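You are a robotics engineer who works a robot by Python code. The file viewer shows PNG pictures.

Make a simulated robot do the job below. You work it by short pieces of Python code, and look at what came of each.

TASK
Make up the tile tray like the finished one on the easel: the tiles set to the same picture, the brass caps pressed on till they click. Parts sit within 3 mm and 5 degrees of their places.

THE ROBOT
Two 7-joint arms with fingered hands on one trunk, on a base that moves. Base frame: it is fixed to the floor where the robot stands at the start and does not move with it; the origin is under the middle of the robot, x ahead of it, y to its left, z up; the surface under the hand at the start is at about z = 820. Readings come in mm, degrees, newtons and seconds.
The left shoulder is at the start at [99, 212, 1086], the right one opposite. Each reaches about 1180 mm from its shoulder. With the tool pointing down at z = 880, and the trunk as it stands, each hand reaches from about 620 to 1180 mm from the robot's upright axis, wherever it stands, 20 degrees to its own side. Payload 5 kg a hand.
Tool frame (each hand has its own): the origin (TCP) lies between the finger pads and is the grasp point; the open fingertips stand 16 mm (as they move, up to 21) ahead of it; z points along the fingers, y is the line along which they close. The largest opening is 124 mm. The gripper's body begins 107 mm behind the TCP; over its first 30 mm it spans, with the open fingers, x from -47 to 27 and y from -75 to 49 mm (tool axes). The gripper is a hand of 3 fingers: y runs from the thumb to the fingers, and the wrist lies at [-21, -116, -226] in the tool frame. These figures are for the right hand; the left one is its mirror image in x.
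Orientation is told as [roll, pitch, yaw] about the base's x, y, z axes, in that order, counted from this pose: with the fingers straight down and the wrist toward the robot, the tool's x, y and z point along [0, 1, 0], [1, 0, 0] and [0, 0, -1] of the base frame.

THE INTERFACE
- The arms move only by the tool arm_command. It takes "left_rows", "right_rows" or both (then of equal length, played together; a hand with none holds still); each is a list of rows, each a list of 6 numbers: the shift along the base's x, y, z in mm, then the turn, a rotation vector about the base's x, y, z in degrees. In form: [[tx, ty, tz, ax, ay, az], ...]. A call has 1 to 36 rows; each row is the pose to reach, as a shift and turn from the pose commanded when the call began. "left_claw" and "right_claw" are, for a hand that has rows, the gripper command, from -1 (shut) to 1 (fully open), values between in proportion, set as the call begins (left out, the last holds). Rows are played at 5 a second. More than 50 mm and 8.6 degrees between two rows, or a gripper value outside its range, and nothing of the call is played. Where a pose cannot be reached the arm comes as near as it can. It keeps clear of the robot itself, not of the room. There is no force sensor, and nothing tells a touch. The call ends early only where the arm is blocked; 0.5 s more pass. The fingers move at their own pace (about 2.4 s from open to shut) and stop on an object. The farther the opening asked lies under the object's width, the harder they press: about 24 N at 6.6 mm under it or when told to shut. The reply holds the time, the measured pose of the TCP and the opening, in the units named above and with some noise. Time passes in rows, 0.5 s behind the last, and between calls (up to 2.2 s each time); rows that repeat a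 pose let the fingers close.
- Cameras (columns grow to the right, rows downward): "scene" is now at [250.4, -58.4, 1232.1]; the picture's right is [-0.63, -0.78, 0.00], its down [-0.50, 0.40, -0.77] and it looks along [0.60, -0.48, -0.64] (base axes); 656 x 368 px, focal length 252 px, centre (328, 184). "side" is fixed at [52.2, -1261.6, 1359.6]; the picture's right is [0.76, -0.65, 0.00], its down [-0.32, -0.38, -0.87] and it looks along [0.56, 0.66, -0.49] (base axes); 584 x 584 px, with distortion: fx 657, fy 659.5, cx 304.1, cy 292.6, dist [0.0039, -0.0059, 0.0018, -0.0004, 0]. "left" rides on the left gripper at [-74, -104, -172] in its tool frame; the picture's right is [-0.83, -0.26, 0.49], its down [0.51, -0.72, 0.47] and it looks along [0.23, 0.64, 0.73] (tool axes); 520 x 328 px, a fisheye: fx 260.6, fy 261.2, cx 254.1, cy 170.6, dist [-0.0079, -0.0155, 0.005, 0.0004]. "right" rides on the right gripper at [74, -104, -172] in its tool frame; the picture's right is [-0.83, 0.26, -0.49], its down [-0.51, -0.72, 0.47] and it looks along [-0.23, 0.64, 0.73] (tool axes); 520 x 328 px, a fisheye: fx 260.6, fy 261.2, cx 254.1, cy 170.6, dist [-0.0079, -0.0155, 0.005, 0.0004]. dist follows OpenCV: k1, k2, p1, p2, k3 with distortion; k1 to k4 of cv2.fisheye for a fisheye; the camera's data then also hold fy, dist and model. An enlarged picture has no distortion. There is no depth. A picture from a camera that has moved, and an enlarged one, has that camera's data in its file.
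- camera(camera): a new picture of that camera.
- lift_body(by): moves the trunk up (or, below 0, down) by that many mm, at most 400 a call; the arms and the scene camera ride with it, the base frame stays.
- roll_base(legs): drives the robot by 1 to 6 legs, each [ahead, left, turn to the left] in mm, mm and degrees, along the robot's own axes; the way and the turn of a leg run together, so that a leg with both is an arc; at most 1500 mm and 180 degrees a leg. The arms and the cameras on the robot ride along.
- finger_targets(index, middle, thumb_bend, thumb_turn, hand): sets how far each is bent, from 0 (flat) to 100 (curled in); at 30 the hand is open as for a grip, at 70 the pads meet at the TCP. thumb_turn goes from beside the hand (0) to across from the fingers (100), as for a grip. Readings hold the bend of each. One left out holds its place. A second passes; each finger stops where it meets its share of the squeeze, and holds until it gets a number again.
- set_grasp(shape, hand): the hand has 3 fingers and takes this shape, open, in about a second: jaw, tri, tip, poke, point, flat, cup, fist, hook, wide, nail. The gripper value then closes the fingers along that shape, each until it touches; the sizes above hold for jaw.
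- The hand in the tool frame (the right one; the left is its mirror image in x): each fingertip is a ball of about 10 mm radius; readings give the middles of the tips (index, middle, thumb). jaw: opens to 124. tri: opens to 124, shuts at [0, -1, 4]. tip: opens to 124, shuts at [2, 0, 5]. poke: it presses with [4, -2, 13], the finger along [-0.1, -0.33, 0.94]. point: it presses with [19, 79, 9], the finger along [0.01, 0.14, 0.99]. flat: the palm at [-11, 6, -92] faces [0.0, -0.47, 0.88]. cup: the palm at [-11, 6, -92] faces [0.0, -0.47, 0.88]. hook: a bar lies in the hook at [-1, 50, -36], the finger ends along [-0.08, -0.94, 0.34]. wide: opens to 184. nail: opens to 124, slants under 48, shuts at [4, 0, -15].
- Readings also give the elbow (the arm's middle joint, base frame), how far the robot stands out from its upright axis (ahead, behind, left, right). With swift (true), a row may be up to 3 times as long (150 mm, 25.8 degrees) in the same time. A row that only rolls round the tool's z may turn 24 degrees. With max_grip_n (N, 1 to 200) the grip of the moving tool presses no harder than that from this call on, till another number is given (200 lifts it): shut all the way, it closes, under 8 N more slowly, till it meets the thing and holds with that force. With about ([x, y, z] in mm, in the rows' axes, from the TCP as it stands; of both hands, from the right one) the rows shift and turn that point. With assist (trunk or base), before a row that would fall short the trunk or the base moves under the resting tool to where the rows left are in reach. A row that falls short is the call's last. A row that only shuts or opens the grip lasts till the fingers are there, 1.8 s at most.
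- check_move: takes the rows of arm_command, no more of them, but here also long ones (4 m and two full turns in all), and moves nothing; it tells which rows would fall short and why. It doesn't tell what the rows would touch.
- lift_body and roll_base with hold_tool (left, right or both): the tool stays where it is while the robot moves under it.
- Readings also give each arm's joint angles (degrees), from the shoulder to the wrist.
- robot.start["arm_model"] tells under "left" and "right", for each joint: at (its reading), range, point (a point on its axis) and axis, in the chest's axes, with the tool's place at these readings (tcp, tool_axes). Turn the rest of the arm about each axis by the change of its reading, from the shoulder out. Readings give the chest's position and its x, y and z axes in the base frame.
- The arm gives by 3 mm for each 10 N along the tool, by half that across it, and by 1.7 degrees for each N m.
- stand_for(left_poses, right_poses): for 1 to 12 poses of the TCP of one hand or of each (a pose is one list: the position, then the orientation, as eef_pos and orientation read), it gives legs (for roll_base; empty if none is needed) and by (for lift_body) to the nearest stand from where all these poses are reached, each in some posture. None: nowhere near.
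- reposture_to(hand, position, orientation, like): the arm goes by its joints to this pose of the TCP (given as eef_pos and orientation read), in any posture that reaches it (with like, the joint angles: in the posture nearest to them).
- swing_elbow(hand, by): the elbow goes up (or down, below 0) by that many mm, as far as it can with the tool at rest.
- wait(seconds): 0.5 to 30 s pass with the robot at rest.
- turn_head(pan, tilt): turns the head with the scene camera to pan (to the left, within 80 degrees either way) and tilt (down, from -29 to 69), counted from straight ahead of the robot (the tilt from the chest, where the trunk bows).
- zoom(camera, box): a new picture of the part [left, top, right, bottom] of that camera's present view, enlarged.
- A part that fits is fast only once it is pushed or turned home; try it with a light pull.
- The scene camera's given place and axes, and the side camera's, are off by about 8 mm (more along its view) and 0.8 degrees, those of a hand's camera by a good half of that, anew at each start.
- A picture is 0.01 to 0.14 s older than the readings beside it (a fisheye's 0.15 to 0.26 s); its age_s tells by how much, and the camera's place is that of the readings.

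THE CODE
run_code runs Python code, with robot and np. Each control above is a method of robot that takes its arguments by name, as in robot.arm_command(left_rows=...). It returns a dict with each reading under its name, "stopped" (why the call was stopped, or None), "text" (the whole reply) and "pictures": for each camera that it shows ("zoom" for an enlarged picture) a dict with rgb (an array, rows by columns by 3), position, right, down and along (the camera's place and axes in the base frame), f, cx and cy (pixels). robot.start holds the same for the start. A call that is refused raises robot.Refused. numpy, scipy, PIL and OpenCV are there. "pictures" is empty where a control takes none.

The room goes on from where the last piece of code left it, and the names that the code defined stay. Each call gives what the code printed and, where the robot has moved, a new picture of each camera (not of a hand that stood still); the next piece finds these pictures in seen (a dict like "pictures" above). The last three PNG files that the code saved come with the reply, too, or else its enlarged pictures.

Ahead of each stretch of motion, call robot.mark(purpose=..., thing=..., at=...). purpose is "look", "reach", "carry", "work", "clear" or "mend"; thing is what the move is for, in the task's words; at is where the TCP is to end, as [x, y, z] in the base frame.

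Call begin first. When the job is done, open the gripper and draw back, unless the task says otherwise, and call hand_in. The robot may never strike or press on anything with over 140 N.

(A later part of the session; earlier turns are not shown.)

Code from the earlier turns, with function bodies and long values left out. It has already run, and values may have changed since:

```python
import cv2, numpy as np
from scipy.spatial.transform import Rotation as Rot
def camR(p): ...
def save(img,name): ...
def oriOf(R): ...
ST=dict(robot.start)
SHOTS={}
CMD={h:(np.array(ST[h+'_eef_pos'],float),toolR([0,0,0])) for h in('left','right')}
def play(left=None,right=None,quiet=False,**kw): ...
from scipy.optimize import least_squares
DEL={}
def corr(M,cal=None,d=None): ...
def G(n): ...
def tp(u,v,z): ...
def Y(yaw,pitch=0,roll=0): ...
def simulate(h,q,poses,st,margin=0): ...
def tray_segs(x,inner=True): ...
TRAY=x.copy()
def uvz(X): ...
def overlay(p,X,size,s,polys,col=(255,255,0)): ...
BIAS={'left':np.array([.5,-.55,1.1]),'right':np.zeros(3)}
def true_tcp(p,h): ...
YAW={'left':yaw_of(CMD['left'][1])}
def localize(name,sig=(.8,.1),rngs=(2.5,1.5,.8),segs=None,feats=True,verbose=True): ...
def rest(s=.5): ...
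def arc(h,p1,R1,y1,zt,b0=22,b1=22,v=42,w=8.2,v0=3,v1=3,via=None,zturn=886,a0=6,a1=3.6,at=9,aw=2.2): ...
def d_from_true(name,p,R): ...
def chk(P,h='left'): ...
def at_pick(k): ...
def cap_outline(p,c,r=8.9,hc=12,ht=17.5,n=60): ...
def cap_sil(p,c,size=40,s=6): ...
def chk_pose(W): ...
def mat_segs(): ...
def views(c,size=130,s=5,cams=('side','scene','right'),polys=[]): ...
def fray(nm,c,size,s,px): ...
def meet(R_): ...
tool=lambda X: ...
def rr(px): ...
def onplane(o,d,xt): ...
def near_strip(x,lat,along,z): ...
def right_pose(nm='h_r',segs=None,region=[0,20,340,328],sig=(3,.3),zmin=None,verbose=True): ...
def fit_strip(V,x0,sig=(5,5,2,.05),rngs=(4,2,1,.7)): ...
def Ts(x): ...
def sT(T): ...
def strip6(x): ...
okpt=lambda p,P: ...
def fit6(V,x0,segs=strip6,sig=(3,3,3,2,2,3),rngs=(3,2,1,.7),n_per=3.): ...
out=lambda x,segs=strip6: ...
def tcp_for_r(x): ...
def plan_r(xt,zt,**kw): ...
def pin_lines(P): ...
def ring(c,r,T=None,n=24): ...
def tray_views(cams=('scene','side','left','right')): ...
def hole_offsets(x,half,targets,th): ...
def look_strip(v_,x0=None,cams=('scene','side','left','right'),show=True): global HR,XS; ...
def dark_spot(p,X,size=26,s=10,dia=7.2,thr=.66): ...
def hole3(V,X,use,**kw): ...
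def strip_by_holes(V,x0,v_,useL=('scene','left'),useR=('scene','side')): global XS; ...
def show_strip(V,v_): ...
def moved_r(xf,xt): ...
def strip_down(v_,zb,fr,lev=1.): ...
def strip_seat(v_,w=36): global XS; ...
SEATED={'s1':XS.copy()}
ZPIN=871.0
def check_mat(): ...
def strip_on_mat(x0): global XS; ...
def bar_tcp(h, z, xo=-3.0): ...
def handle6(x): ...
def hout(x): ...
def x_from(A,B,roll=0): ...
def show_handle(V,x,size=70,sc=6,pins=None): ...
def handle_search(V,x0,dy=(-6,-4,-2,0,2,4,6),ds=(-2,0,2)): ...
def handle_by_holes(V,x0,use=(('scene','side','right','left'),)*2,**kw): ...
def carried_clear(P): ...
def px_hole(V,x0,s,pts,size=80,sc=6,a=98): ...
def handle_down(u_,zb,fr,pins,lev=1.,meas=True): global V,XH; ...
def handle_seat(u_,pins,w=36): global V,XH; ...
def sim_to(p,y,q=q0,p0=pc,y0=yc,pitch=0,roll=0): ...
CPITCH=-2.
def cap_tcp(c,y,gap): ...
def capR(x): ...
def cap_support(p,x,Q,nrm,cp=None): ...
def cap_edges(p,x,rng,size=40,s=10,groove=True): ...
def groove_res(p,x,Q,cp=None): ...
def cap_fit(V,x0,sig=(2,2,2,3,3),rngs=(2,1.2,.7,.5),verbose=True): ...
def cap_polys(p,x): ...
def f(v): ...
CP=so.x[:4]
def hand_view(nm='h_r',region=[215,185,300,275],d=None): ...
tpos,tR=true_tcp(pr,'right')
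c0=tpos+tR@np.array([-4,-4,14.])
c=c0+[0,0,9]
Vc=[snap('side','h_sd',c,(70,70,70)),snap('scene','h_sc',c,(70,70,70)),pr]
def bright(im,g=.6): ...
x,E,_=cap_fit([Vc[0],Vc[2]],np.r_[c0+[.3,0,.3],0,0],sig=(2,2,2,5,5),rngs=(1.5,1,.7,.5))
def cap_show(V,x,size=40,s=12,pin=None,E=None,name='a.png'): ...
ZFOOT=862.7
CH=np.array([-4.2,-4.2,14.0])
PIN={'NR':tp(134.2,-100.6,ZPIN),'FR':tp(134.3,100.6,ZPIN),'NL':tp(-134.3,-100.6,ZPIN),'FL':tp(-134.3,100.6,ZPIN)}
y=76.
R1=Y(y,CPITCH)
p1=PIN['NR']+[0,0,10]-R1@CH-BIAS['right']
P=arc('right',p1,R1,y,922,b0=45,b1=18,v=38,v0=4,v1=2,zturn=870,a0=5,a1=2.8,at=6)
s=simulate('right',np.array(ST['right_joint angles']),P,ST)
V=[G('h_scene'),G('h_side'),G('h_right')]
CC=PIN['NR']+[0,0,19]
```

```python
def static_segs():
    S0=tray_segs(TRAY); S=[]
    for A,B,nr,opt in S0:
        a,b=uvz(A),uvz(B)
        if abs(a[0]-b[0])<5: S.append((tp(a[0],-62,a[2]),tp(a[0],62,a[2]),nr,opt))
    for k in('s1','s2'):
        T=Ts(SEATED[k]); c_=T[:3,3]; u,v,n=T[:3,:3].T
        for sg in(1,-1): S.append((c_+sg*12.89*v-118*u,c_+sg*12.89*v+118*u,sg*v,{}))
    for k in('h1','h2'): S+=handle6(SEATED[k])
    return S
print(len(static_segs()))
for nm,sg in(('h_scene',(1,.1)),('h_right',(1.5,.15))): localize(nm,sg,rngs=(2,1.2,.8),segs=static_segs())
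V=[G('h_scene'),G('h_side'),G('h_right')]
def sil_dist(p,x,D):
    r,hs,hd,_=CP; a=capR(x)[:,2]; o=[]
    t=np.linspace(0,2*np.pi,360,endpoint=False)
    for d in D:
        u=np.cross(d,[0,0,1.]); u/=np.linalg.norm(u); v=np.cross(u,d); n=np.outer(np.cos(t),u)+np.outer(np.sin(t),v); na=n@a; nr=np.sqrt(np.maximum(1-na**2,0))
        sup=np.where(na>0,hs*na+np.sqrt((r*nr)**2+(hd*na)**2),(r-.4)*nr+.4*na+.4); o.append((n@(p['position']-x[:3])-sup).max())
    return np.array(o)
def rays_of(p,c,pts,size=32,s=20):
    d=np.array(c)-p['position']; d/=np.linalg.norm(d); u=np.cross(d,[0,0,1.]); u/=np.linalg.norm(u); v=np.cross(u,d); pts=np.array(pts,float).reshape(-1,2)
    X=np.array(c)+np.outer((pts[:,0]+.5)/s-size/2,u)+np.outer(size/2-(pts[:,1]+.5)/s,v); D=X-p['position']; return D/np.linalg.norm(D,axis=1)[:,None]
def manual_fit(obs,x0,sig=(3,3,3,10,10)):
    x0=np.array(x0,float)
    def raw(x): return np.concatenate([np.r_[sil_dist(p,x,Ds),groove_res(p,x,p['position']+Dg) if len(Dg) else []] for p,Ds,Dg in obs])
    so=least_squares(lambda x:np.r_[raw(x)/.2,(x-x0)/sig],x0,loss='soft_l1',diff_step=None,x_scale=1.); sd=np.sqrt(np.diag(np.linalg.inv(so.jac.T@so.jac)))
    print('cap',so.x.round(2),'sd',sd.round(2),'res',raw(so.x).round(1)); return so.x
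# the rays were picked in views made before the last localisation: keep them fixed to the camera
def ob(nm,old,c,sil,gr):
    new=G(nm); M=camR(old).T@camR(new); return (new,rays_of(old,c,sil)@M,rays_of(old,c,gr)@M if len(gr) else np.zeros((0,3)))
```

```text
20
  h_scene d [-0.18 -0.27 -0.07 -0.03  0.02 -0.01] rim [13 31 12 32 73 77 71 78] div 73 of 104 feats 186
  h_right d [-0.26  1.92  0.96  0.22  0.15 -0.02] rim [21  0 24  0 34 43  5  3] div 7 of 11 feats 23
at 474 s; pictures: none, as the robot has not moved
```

```python
old_sc=corr(SHOTS['h_scene'],d=DEL['h_scene']-np.array([-.18,-.27,-.07,-.03,.02,-.01])); old_r=corr(SHOTS['h_right'],d=DEL['h_right']-np.array([-.26,1.92,.96,.22,.15,-.02]))
O=[ob('h_scene',old_sc,CC,[(305,173),(340,180),(375,197),(398,213),(449,410),(451,440),(451,470)],[]),
   ob('h_side',G('h_side'),CC,[(518,320),(515,410),(513,470),(510,500)],[(508,378)]),
   ob('h_right',old_r,CC,[(148,185),(170,160),(205,135),(250,114),(290,108),(330,114),(121,405),(121,425),(128,455),(150,487),(185,516)],[(136,371),(155,393),(185,414)])]
x=manual_fit(O,np.r_[PIN['NR']+[0,0,10],0,0]); tpos,tR=true_tcp(G('h_right'),'right')
print('from pin',uvz(x[:3])-uvz(PIN['NR']),'in tool',tR.T@(x[:3]-tpos),np.degrees(tR.T@capR(x)[:,2]),'tcp-cmd',tpos-CMD['right'][0],oriOf(tR))
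O2=[(Vc[0],rays_of(Vc[0],c,[(340,137),(385,143),(425,160),(460,187),(514,350),(509,420),(500,485),(470,528),(420,560),(370,576)]),rays_of(Vc[0],c,[(503,388),(470,430),(420,457),(365,467)])),
    (Vc[2],rays_of(Vc[2],c,[(165,168),(198,138),(245,112),(300,101),(360,113),(131,400),(132,425),(143,458),(180,498),(222,522)]),rays_of(Vc[2],c,[(147,357),(165,380),(195,405),(230,424)]))]
x2=manual_fit(O2,np.r_[c0,0,0]); t2,R2=true_tcp(Vc[2],'right'); print('earlier in tool',R2.T@(x2[:3]-t2),np.degrees(R2.T@capR(x2)[:,2]))
x3=manual_fit(O[2:],x); print('hand only',tR.T@(x3[:3]-tpos),np.degrees(tR.T@capR(x3)[:,2]))
cap_show(V,x,size=40,s=14,pin=PIN['NR'])
save(np.hstack([overlay(v,PIN['NR'],130,5,hout(SEATED['h2'])+out(SEATED['s2'])) for v in V]),'c.png')
```

```text
cap [ 418.29 -433.49  878.89   -1.32    3.25] sd [0.11 0.14 0.13 1.07 0.83] res [-0.2 -0.   0.1  0.2  0.1  0.1  0.   0.1  0.1  0.2  0.2  0.2  0.   0.  -0.   0.2  0.2  0.   0.1  0.1  0.2  0.1  0.   0.1  0.1 -0. ]
from pin [-2.18  0.29  7.89] in tool [-5.12 -1.82 15.67] [ -2.81   4.37 -57.06] tcp-cmd [ 1.07 -0.47 -0.52] [ 0.01 -2.29 75.69]
cap [ 270.74 -857.27  841.29    3.96    4.01] sd [0.34 0.18 0.3  1.21 2.28] res [-0.4 -0.6 -0.7 -0.9 -0.5 -0.2  0.1  0.2  0.3  0.5 -0.4 -0.2  0.   0.2  0.8  0.8  0.8  0.7  0.4  0.1  0.1  0.1 -0.2 -0.4  0.2  0.  -0.1 -0.2]
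earlier in tool [-4.15 -2.44 15.3 ] [ -5.62   2.32 -56.97]
cap [ 417.85 -433.73  879.54   -1.07    3.57] sd [0.98 0.92 1.72 2.4  1.68] res [-0.1 -0.1 -0.1  0.1  0.1 -0.  -0.   0.   0.1  0.  -0.   0.1  0.  -0. ]
hand only [-4.75 -2.12 15.  ] [ -3.19   4.2  -57.05]
at 474 s; pictures: a.png, c.png
```

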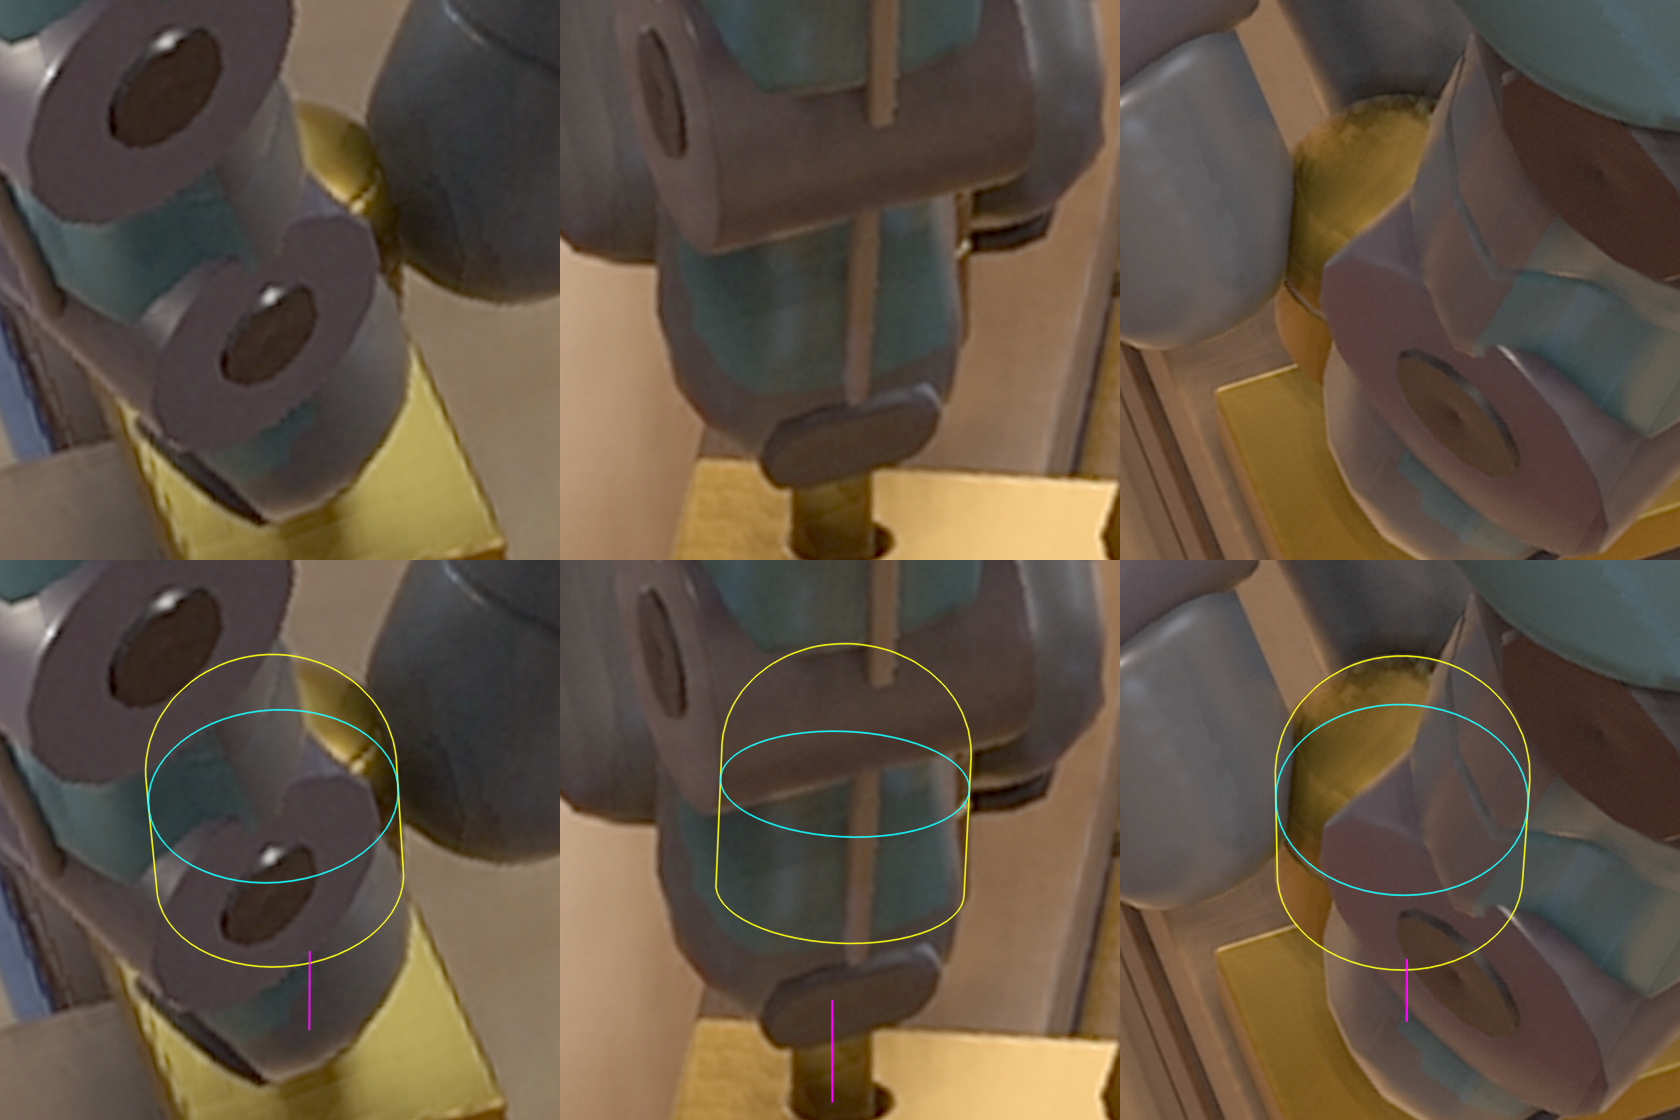

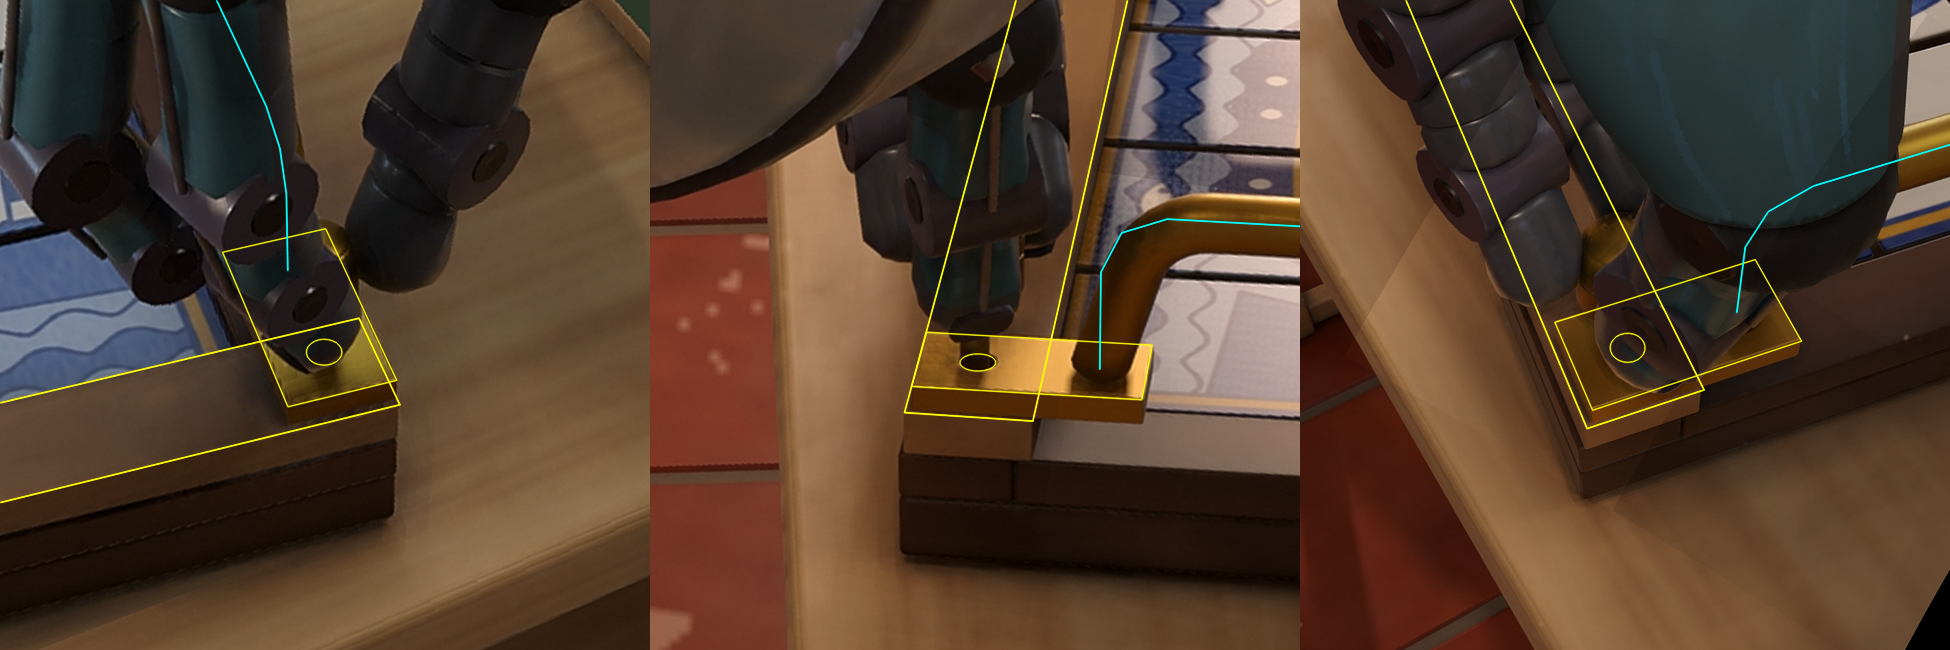

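```python
def cap_move(x,target,level=1.):
    """command pose that takes the cap from pose x to stand upright with its base at target"""
    Rc=Rot.from_rotvec(-level*np.radians([x[3],x[4],0])).as_matrix(); p,R=CMD['right']; return np.array(target)+Rc@(p-x[:3]),Rc@R
XC=x.copy(); tgt=PIN['NR']+[0,0,-3.]; p,R=cap_move(XC,tgt); d=XC[2]-tgt[2]; R0_=CMD['right'][1]
Rh=Rot.from_rotvec(Rot.from_matrix(R@R0_.T).as_rotvec()*.55).as_matrix()@R0_; ph=(CMD['right'][0]*.45+(p+[0,0,d])*.55)-[0,0,.5]
robot.mark(purpose='carry',thing='brass cap',at=p.round().tolist())
play(right=[(ph,Rh)]+[(p+[0,0,d*f],R) for f in(.84,.68,.53,.39,.26,.13,0)]); rest(); print(ST['right_fingertips'])
V=tray_views(('scene','side','right'))
cap_show(V,np.r_[tgt,0,0],size=40,s=14,pin=PIN['NR'])
```

```text
t=476.1 right pos [412.4, -431.6, 882.6] ori [-2.7, -4.1, 76.1] w 3.5 | err [ 2.1  1.1 -1.4] [ 0.1  0.1 -0. ] q [-34, 101, 69, 128, 120, -54, -49]
[[8.8, 7.0, 5.4], [-16.7, 8.6, 5.2], [-1.1, -19.5, 3.8]]
  h_right d [-0.67  0.65 -0.24 -0.    0.07  0.22] rim [22  0 24  0 38 43  4  4] div 9 of 13 feats 20
at 477 s; pictures: scene, right, side, a.png
```

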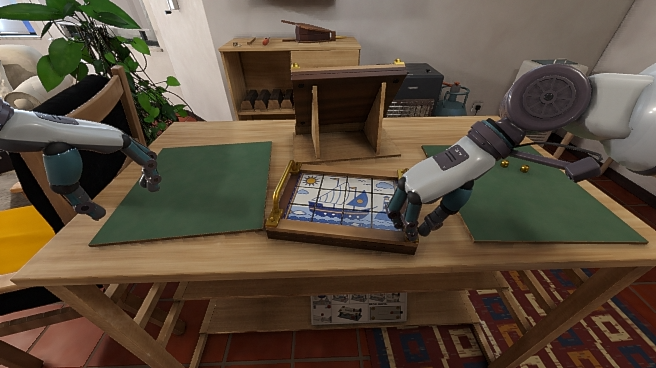

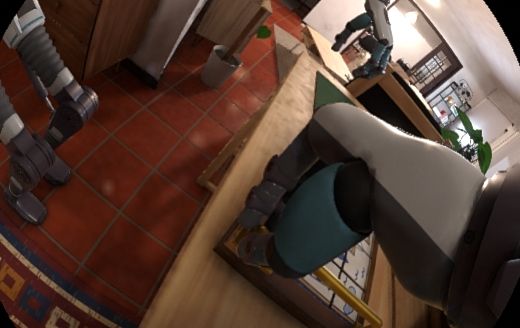

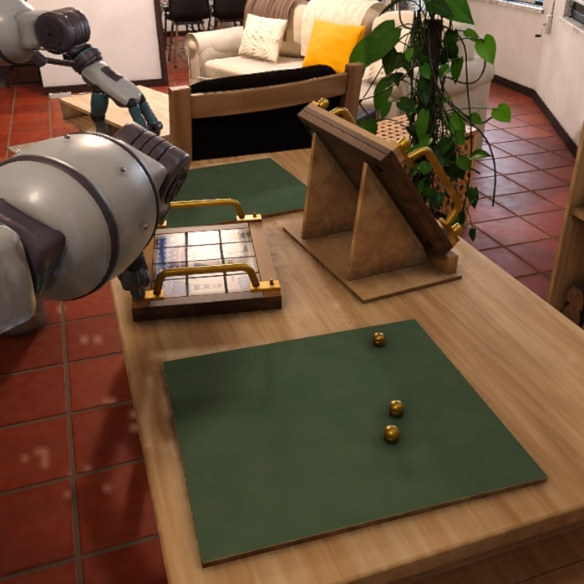

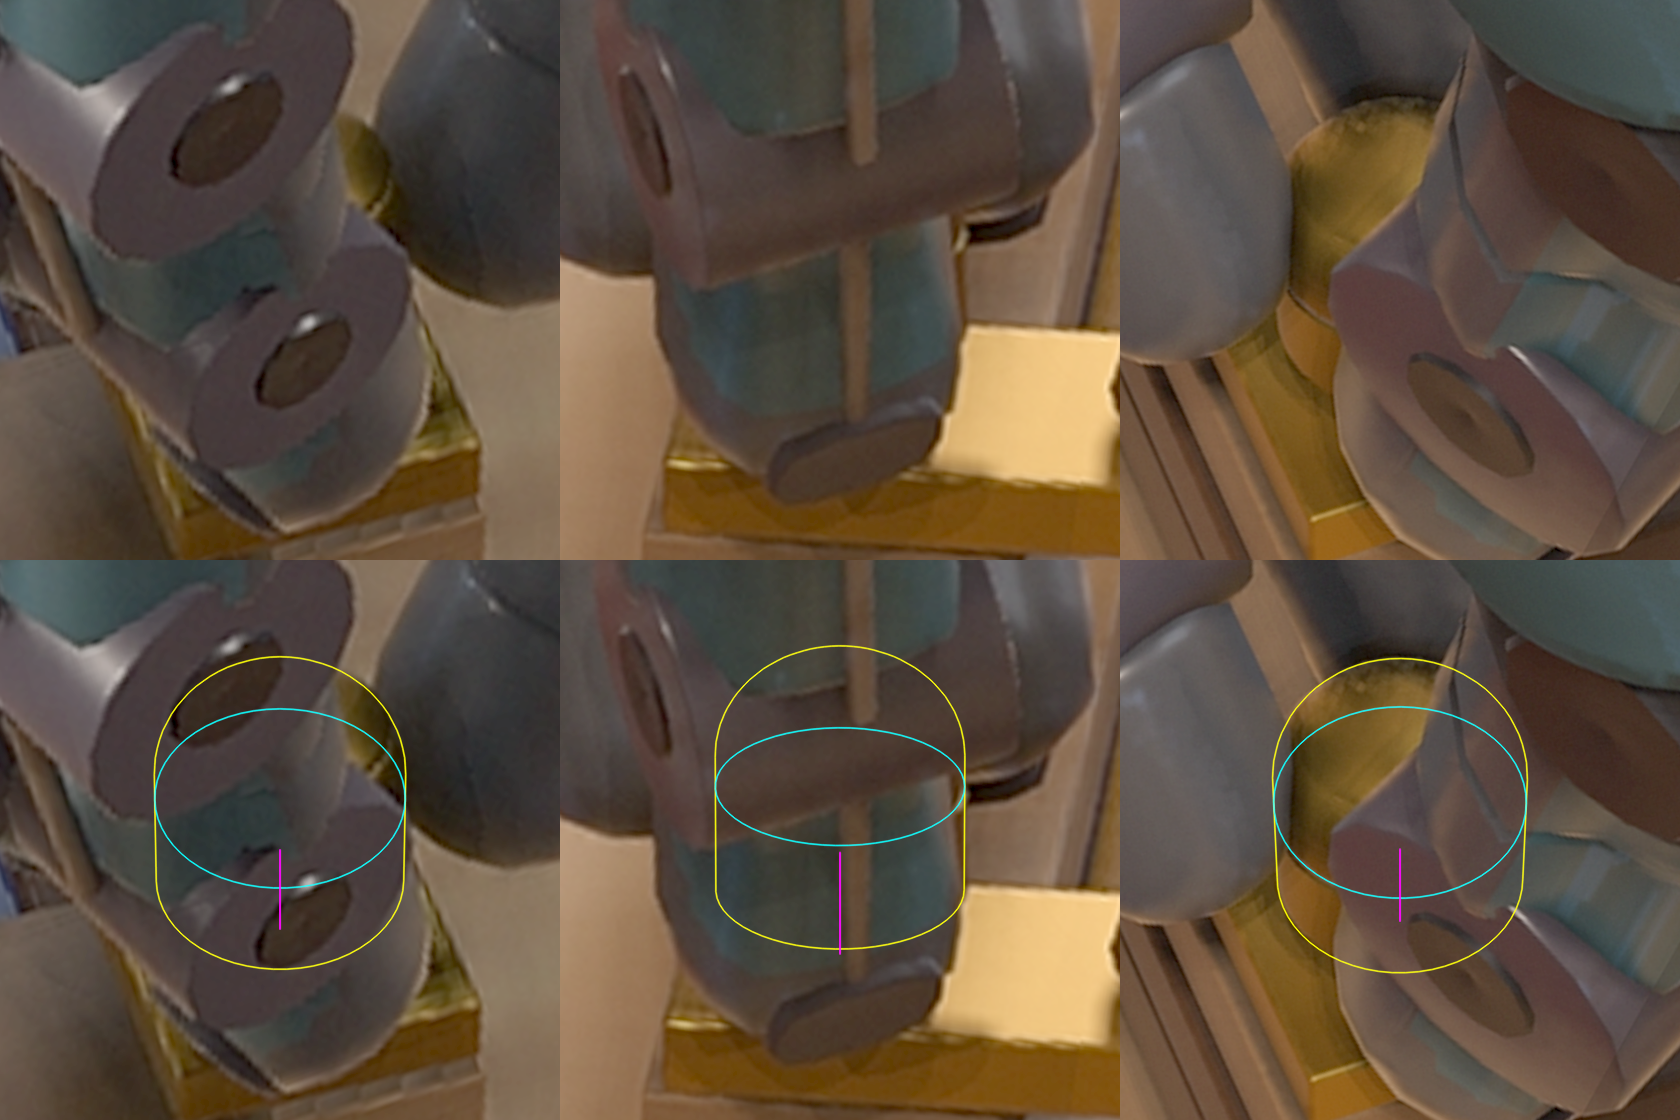

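```python
p,R=CMD['right']; PC0=(p.copy(),R.copy())
robot.mark(purpose='work',thing='brass cap',at=(p-[0,0,6]).round().tolist())
play(right=[(p-[0,0,z],R) for z in(.8,2,3.3,4.6,5.5,6)],right_claw=-1,max_grip_n=20); rest(); print(ST['right_fingertips'])
V=tray_views(('scene','side','right')); tpos,tR=true_tcp(V[2],'right'); print('tcp-cmd',tpos-CMD['right'][0],oriOf(tR))
cap_show(V,np.r_[PIN['NR'][:2],ZFOOT,0,0],size=40,s=14,pin=PIN['NR'])
```

```text
t=478.3 right pos [411.6, -430.5, 879.5] ori [-2.8, -4.0, 76.1] w 3.8 | err [1.3 2.2 1.5] [-0.1  0.1 -0. ] q [-34, 101, 68, 128, 120, -54, -49]
[[9.1, 4.8, 3.9], [-17.1, 9.0, 5.0], [-0.6, -17.1, 4.4]]
  h_right d [-0.16 -0.65 -2.03 -0.07  0.09  0.19] rim [22  0 22  0 35 43  2  1] div 8 of 15 feats 21
tcp-cmd [ 0.2  -0.97  1.61] [-2.78 -4.11 75.94]
at 479 s; pictures: scene, right, side, a.png
```

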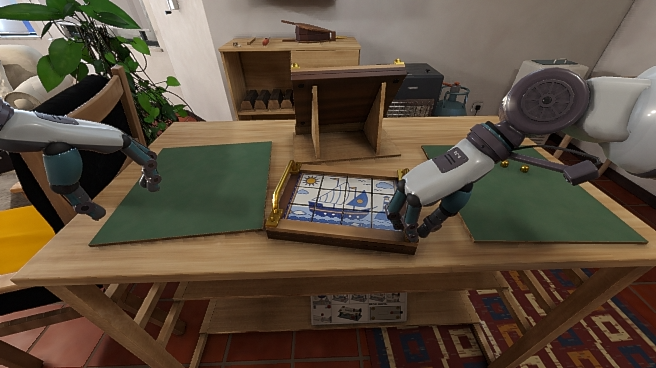

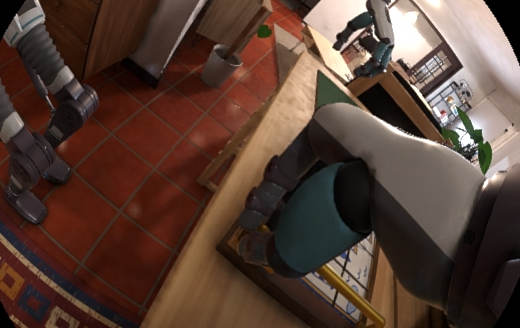

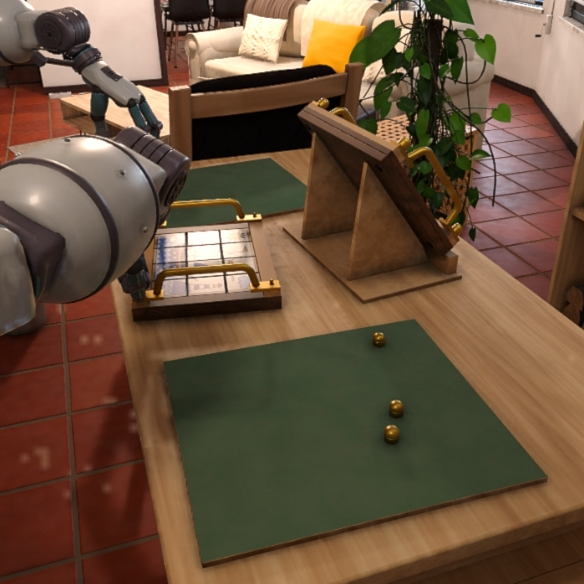

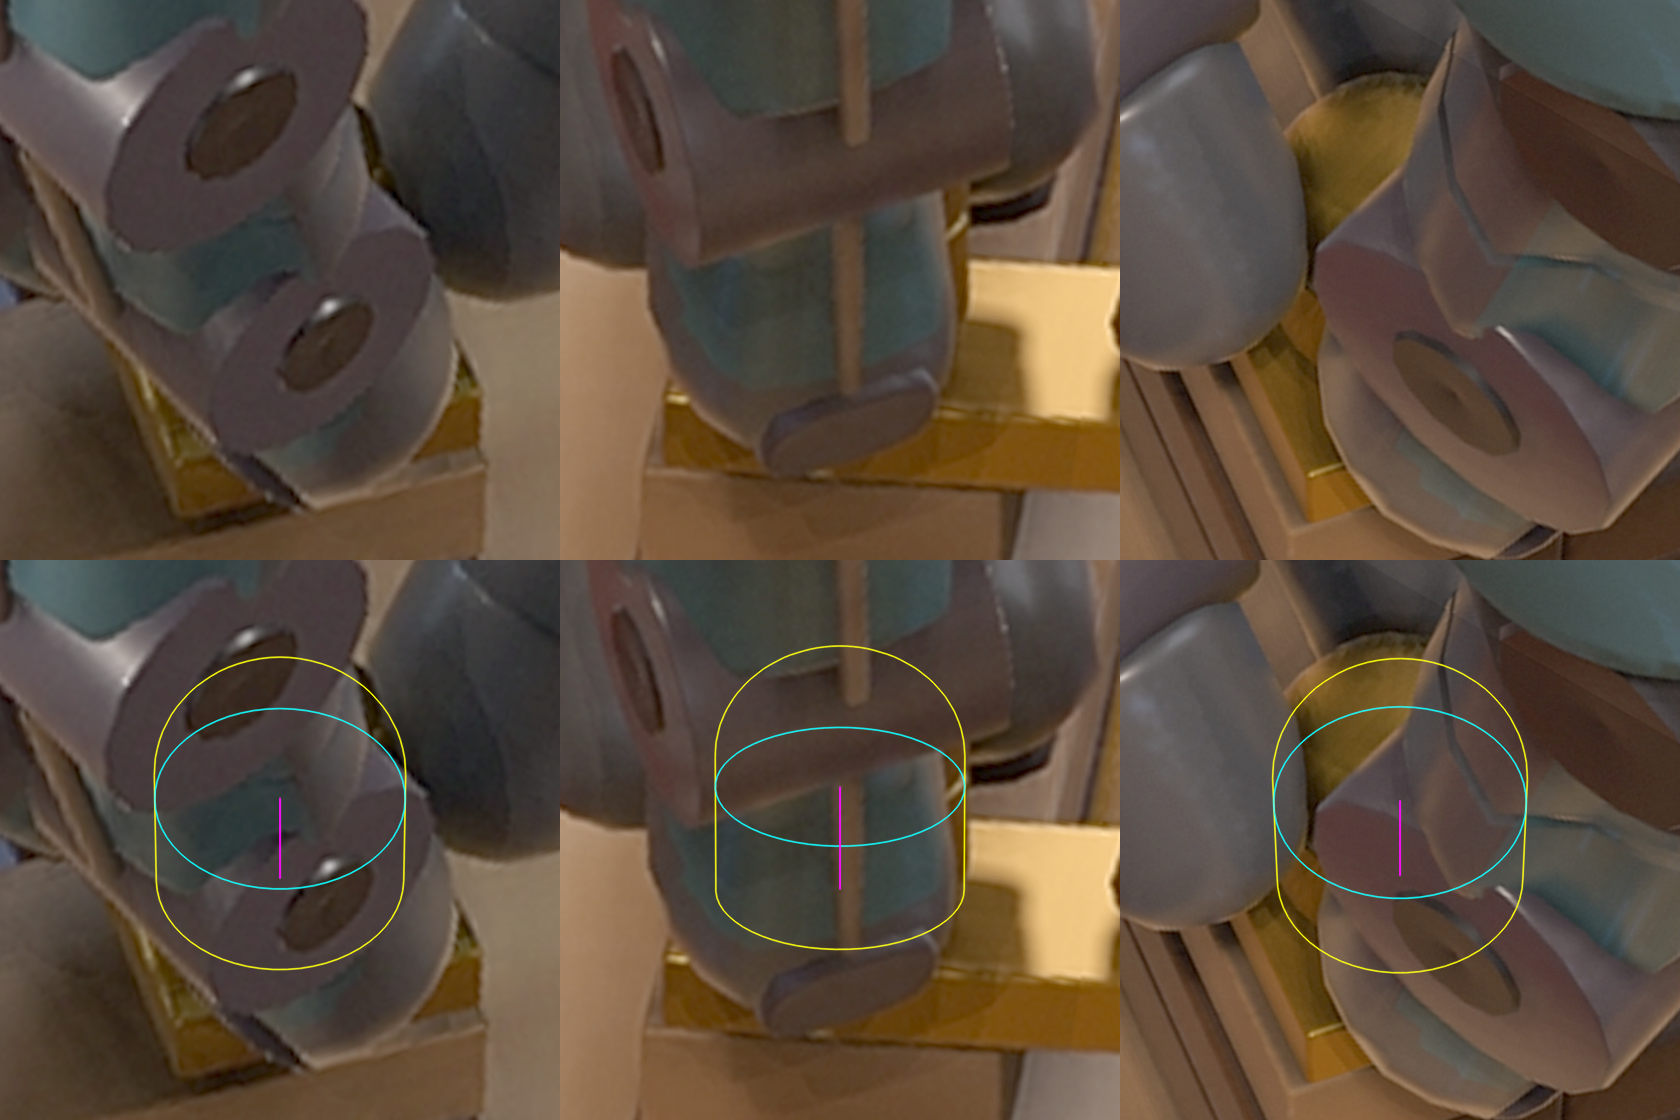

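```python
p,R=CMD['right']
robot.mark(purpose='work',thing='brass cap',at=(p-[0,0,5]).round().tolist())
play(right=[(p-[0,0,z],R) for z in(1,2.3,3.6,4.6,5)],right_claw=-1,max_grip_n=200); rest(); print(ST['right_fingertips'])
V=tray_views(('scene','side','right')); tpos,tR=true_tcp(V[2],'right'); print('tcp-cmd',tpos-CMD['right'][0],oriOf(tR))
cap_show(V,np.r_[PIN['NR'][:2],ZFOOT,0,0],size=40,s=14,pin=PIN['NR'])
```

```text
t=480.2 right pos [411.8, -430.3, 878.1] ori [-3.0, -4.1, 76.0] w 2.9 | err [1.5 2.4 5.1] [-0.  -0.2 -0.2] q [-34, 101, 68, 128, 119, -54, -49]
[[8.6, 3.6, 4.0], [-14.6, 9.7, 4.8], [-0.6, -17.1, 4.4]]
  h_right d [ 2.12 -0.12  0.41  0.16 -0.18 -0.16] rim [22  0 24  0 13  2 10  2] div 10 of 12 feats 0
tcp-cmd [2.46 0.93 0.87] [-2.78 -4.06 76.43]
at 481 s; pictures: scene, side, a.png
```

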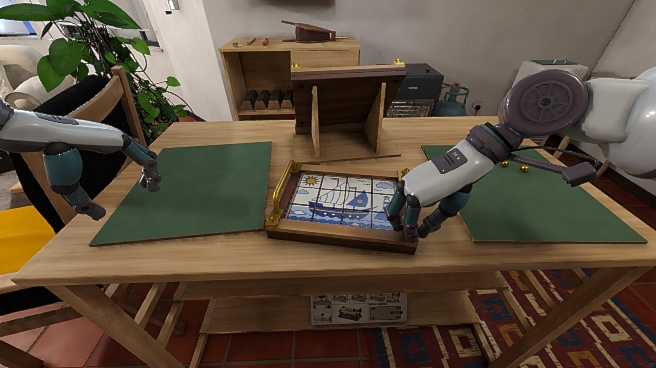

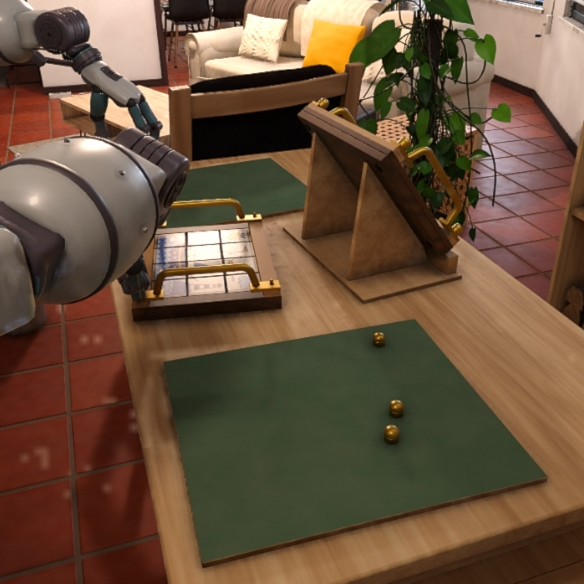

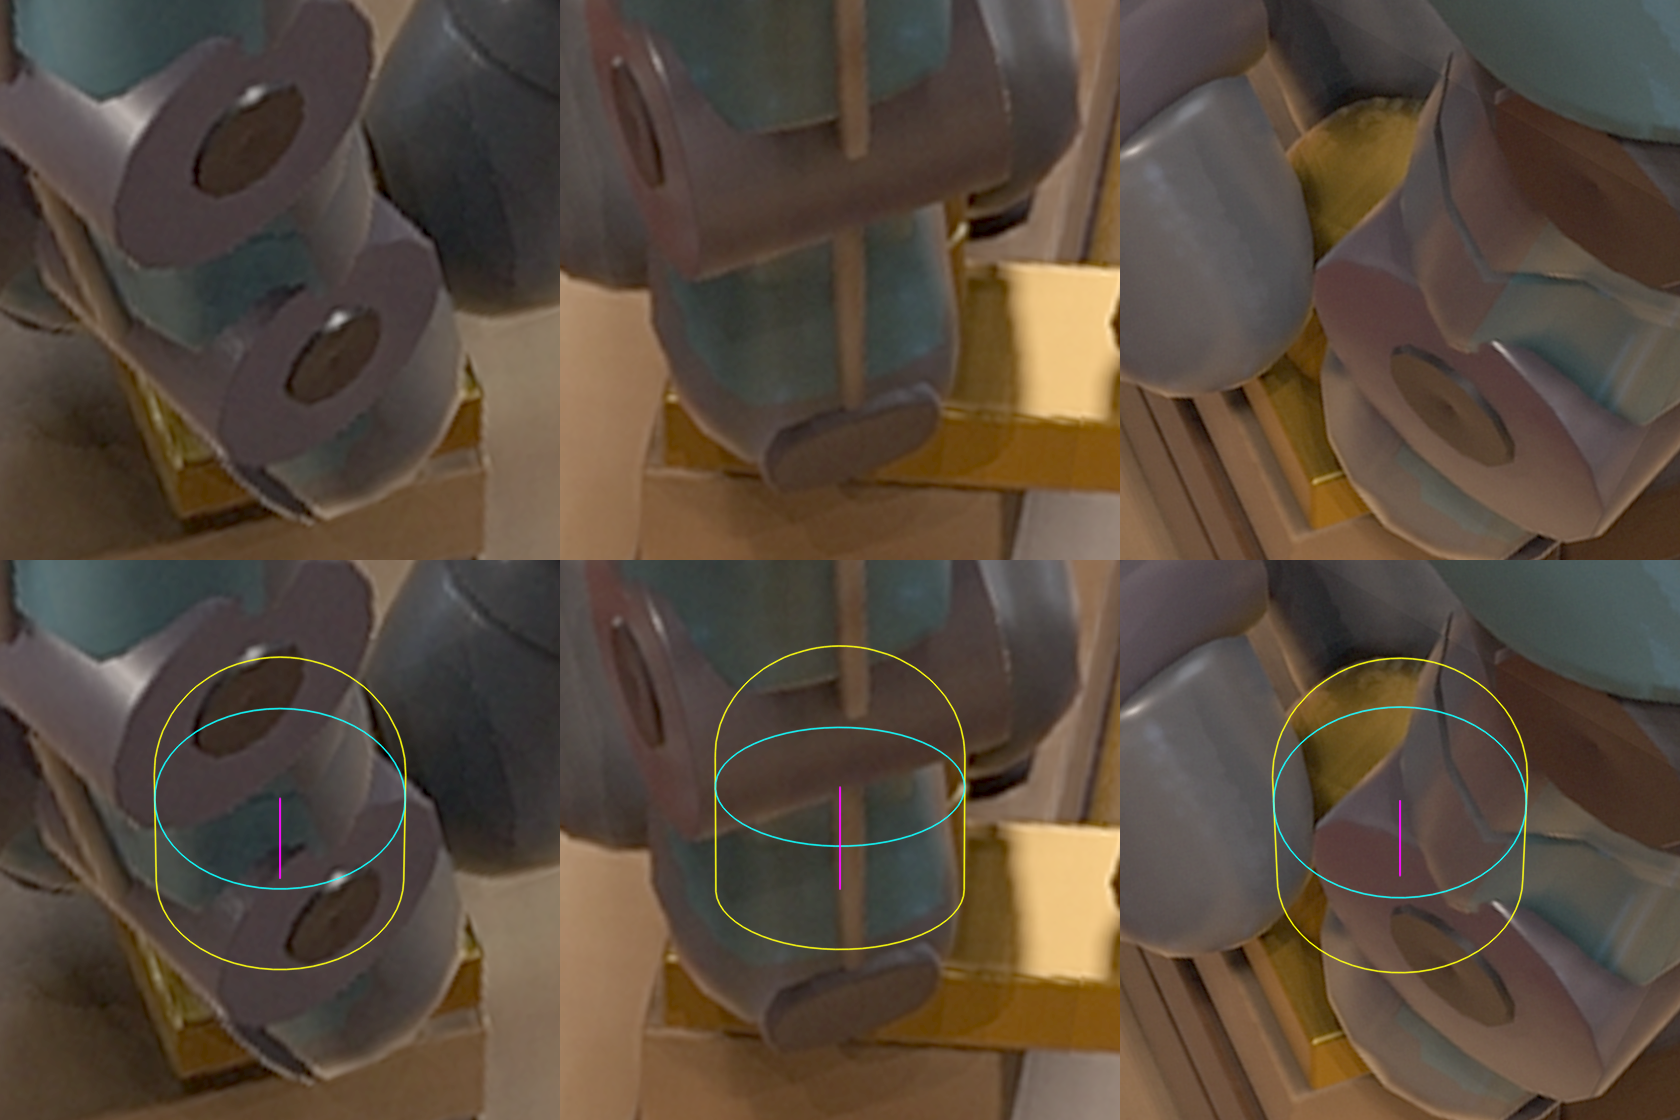

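```python
def relocal(dz):
    p,R=CMD['right']; DEL['h_right']=d_from_true('h_right',p+np.array([.6,-.7,dz]),R); v=localize('h_right',(2,.3),rngs=(3,2,1.2,.8)); t,Rr=true_tcp(v,'right'); print('tcp-cmd',t-p,oriOf(Rr)); return v
V[2]=relocal(5.2)
CC=np.r_[PIN['NR'][:2],ZFOOT+9]
save(np.hstack([bright(overlay(v,CC,32,20,cap_polys(v,np.r_[PIN['NR'][:2],ZFOOT+.8,0,0])),.55) for v in V[1:]]),'a.png')
save(np.hstack([overlay(v,PIN['NR'],130,5,hout(SEATED['h2'])+out(SEATED['s2'])) for v in V]),'c.png')
```

```text
h_right d [-0.76 -2.11 -0.87 -0.22  0.11  0.18] rim [22  0 24  0 35 40  7  1] div 10 of 13 feats 21
tcp-cmd [-0.7  -0.31  6.28] [-2.84 -4.   75.85]
at 481 s; pictures: a.png, c.png
```

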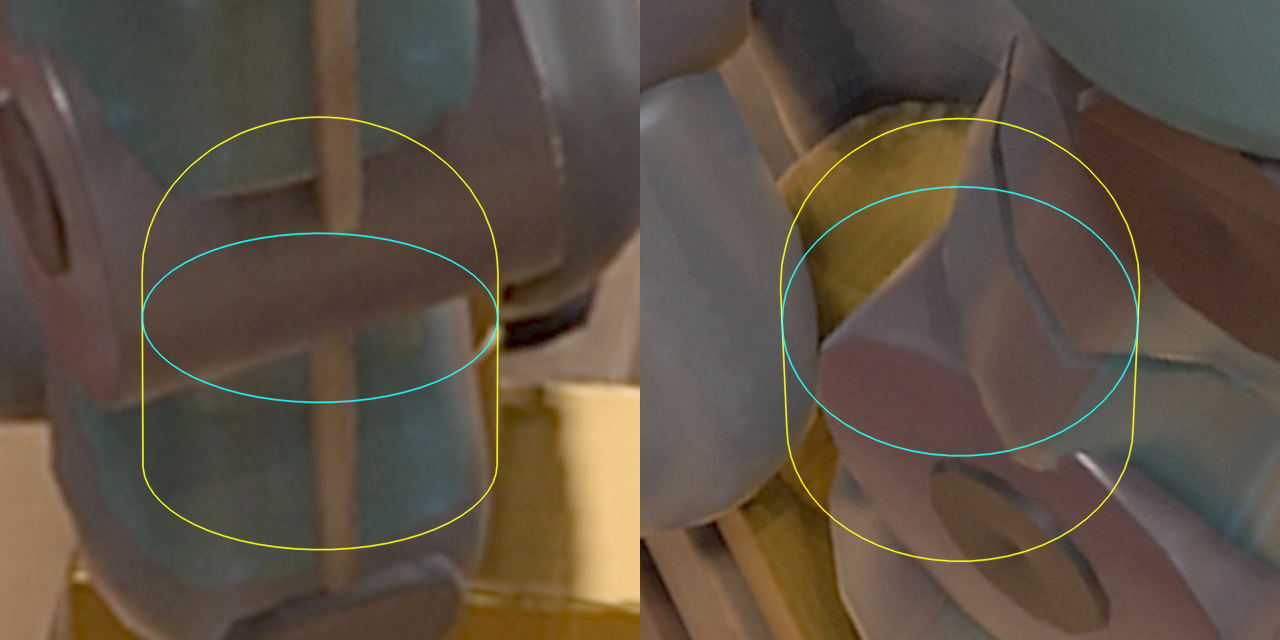

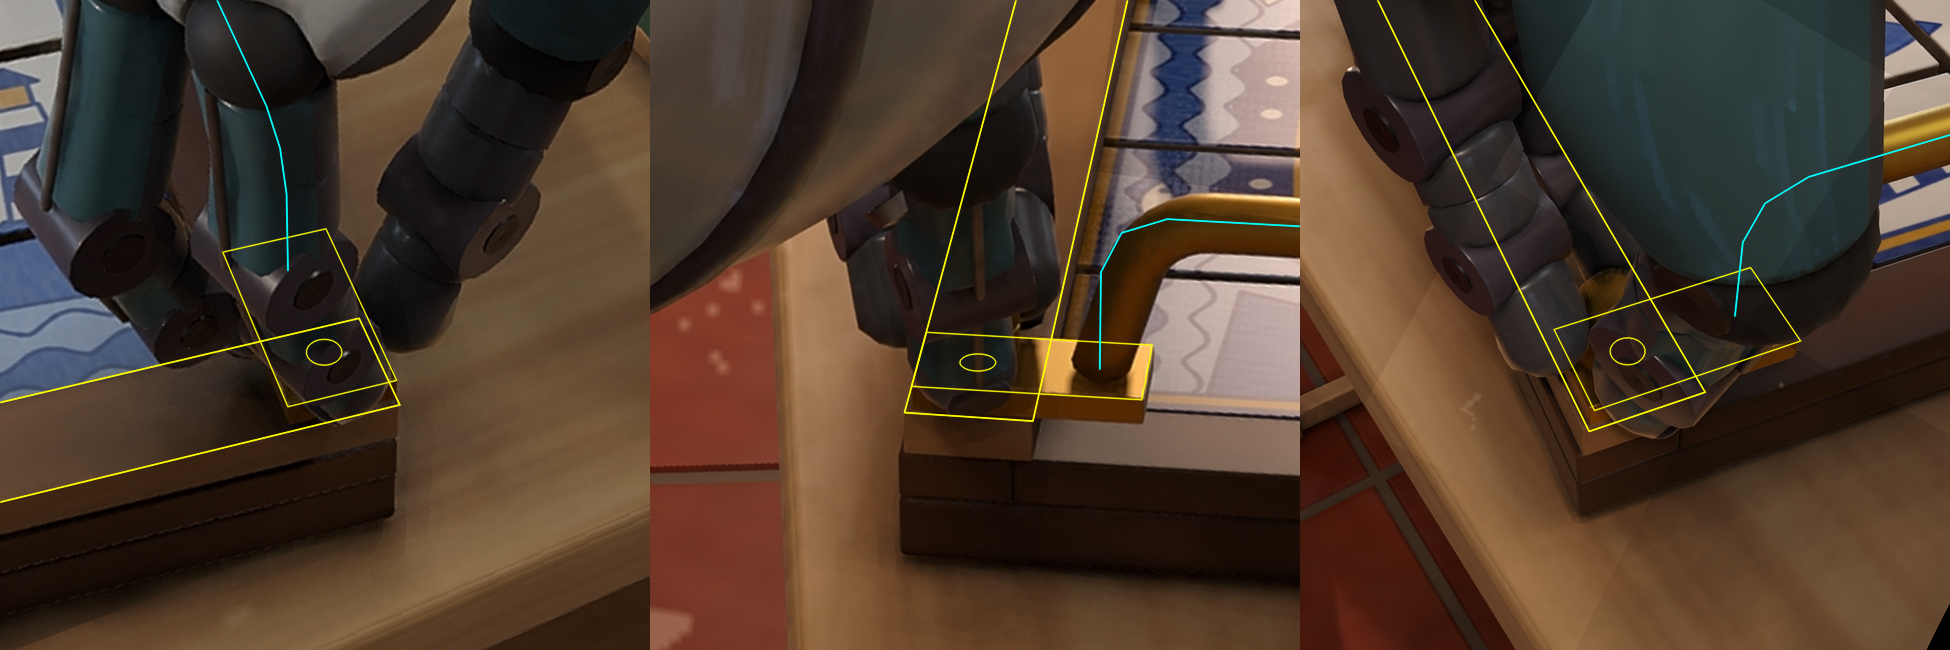

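```python
O=[(V[1],rays_of(V[1],CC,[(500,310)]),rays_of(V[1],CC,[(483,347),(494,336)])),
   (V[2],rays_of(V[2],CC,[(143,183),(170,150),(220,115),(275,100),(335,103),(140,470),(160,497),(188,517)]),np.zeros((0,3)))]
x=manual_fit(O,np.r_[PIN['NR'][:2],ZFOOT+1,0,0],sig=(.4,.4,3,3,3)); print(uvz(x[:3])-uvz(PIN['NR']),x[2]-ZFOOT)
r1=robot.zoom(camera='side',box=[432,208,472,248]); r2=robot.zoom(camera='side',box=[388,128,428,168]); r3=robot.zoom(camera='side',box=[302,86,342,126])
save(bright(np.hstack([cv2.resize(r['pictures']['zoom']['rgb'],(600,600),interpolation=cv2.INTER_CUBIC) for r in(r1,r2,r3)]),.7),'a.png')
```

```text
cap [ 416.84 -433.76  862.79   -3.61    6.46] sd [0.37 0.6  0.39 4.28 2.31] res [ 0.1 -0.   0.1  0.   0.   0.1  0.1  0.1  0.   0.2  0.2]
[-1.21 -0.83 -8.21] 0.08837235106523167
at 481 s; pictures: a.png
```

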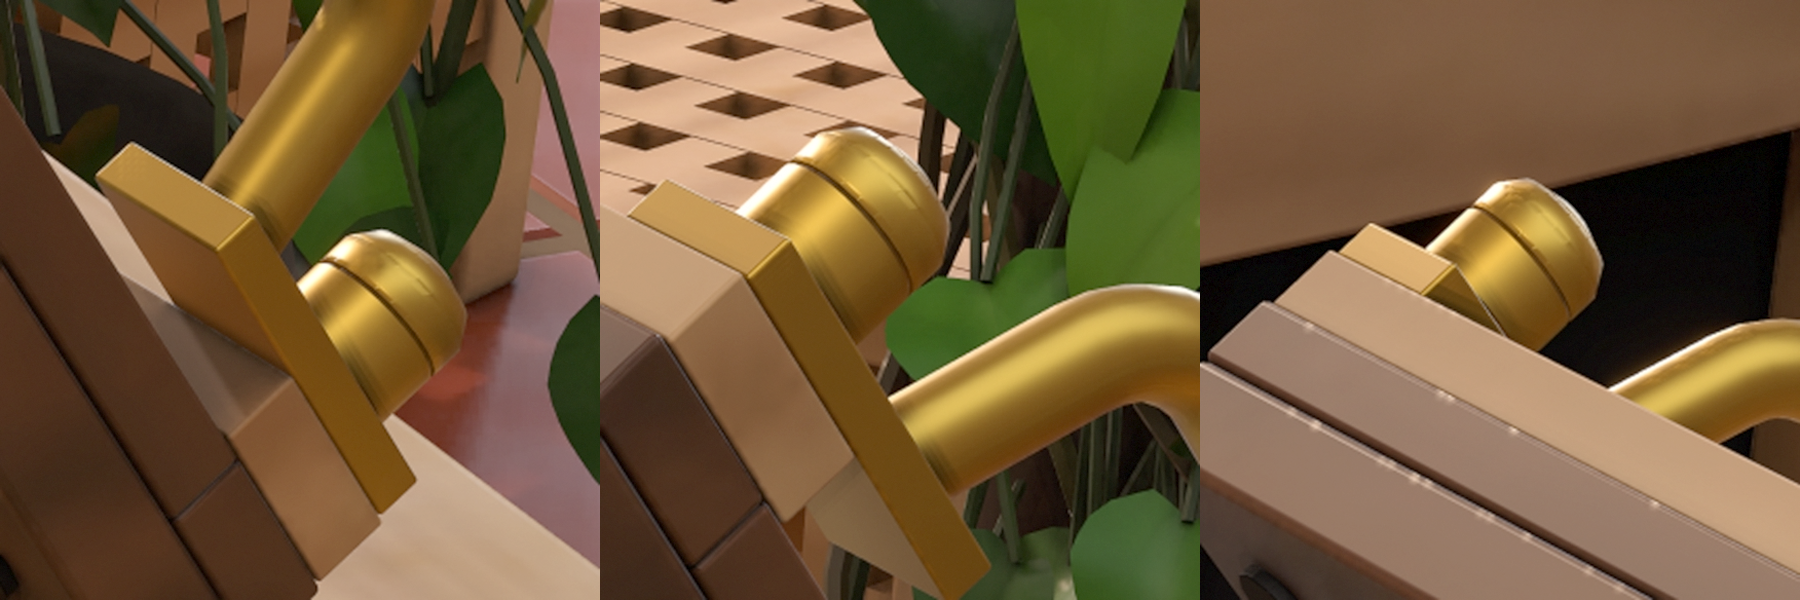

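```python
p,R=CMD['right']
robot.mark(purpose='work',thing='brass cap',at=(p+[0,0,9]).round().tolist())
play(right=[(p+[0,0,z],R) for z in(2,4.5,6,7,8,9,9.3)],right_claw=-1,max_grip_n=6); rest(); print(ST['right_fingertips'])
V=tray_views(('scene','side','right')); V[2]=relocal(-1.)
save(np.hstack([bright(overlay(v,CC,32,20,cap_polys(v,np.r_[PIN['NR'][:2],ZFOOT+.8,0,0])),.55) for v in V]),'a.png')
save(np.hstack([overlay(v,PIN['NR'],130,5,hout(SEATED['h2'])+out(SEATED['s2'])) for v in V]),'c.png')
```

```text
t=482.4 right pos [411.9, -431.4, 879.0] ori [-2.8, -4.0, 76.1] w 4.7 | err [ 1.6  1.3 -3.3] [-0.1  0.1 -0. ] q [-34, 101, 68, 128, 120, -54, -49]
[[8.1, 6.0, 3.5], [-16.4, 10.8, 5.1], [0.5, -17.9, 4.5]]
  h_right d [-2.   -1.07 -0.5  -0.24 -0.08  0.39] rim [22  0 24  0 34 43  3  8] div 11 of 15 feats 20
  h_right d [-0.96 -1.8  -0.44 -0.23 -0.08  0.38] rim [22  0 24  0 34 42  3  9] div 9 of 14 feats 20
tcp-cmd [-1.27 -0.36 -0.95] [-2.57 -3.95 75.79]
at 483 s; pictures: scene, side, a.png, c.png
```

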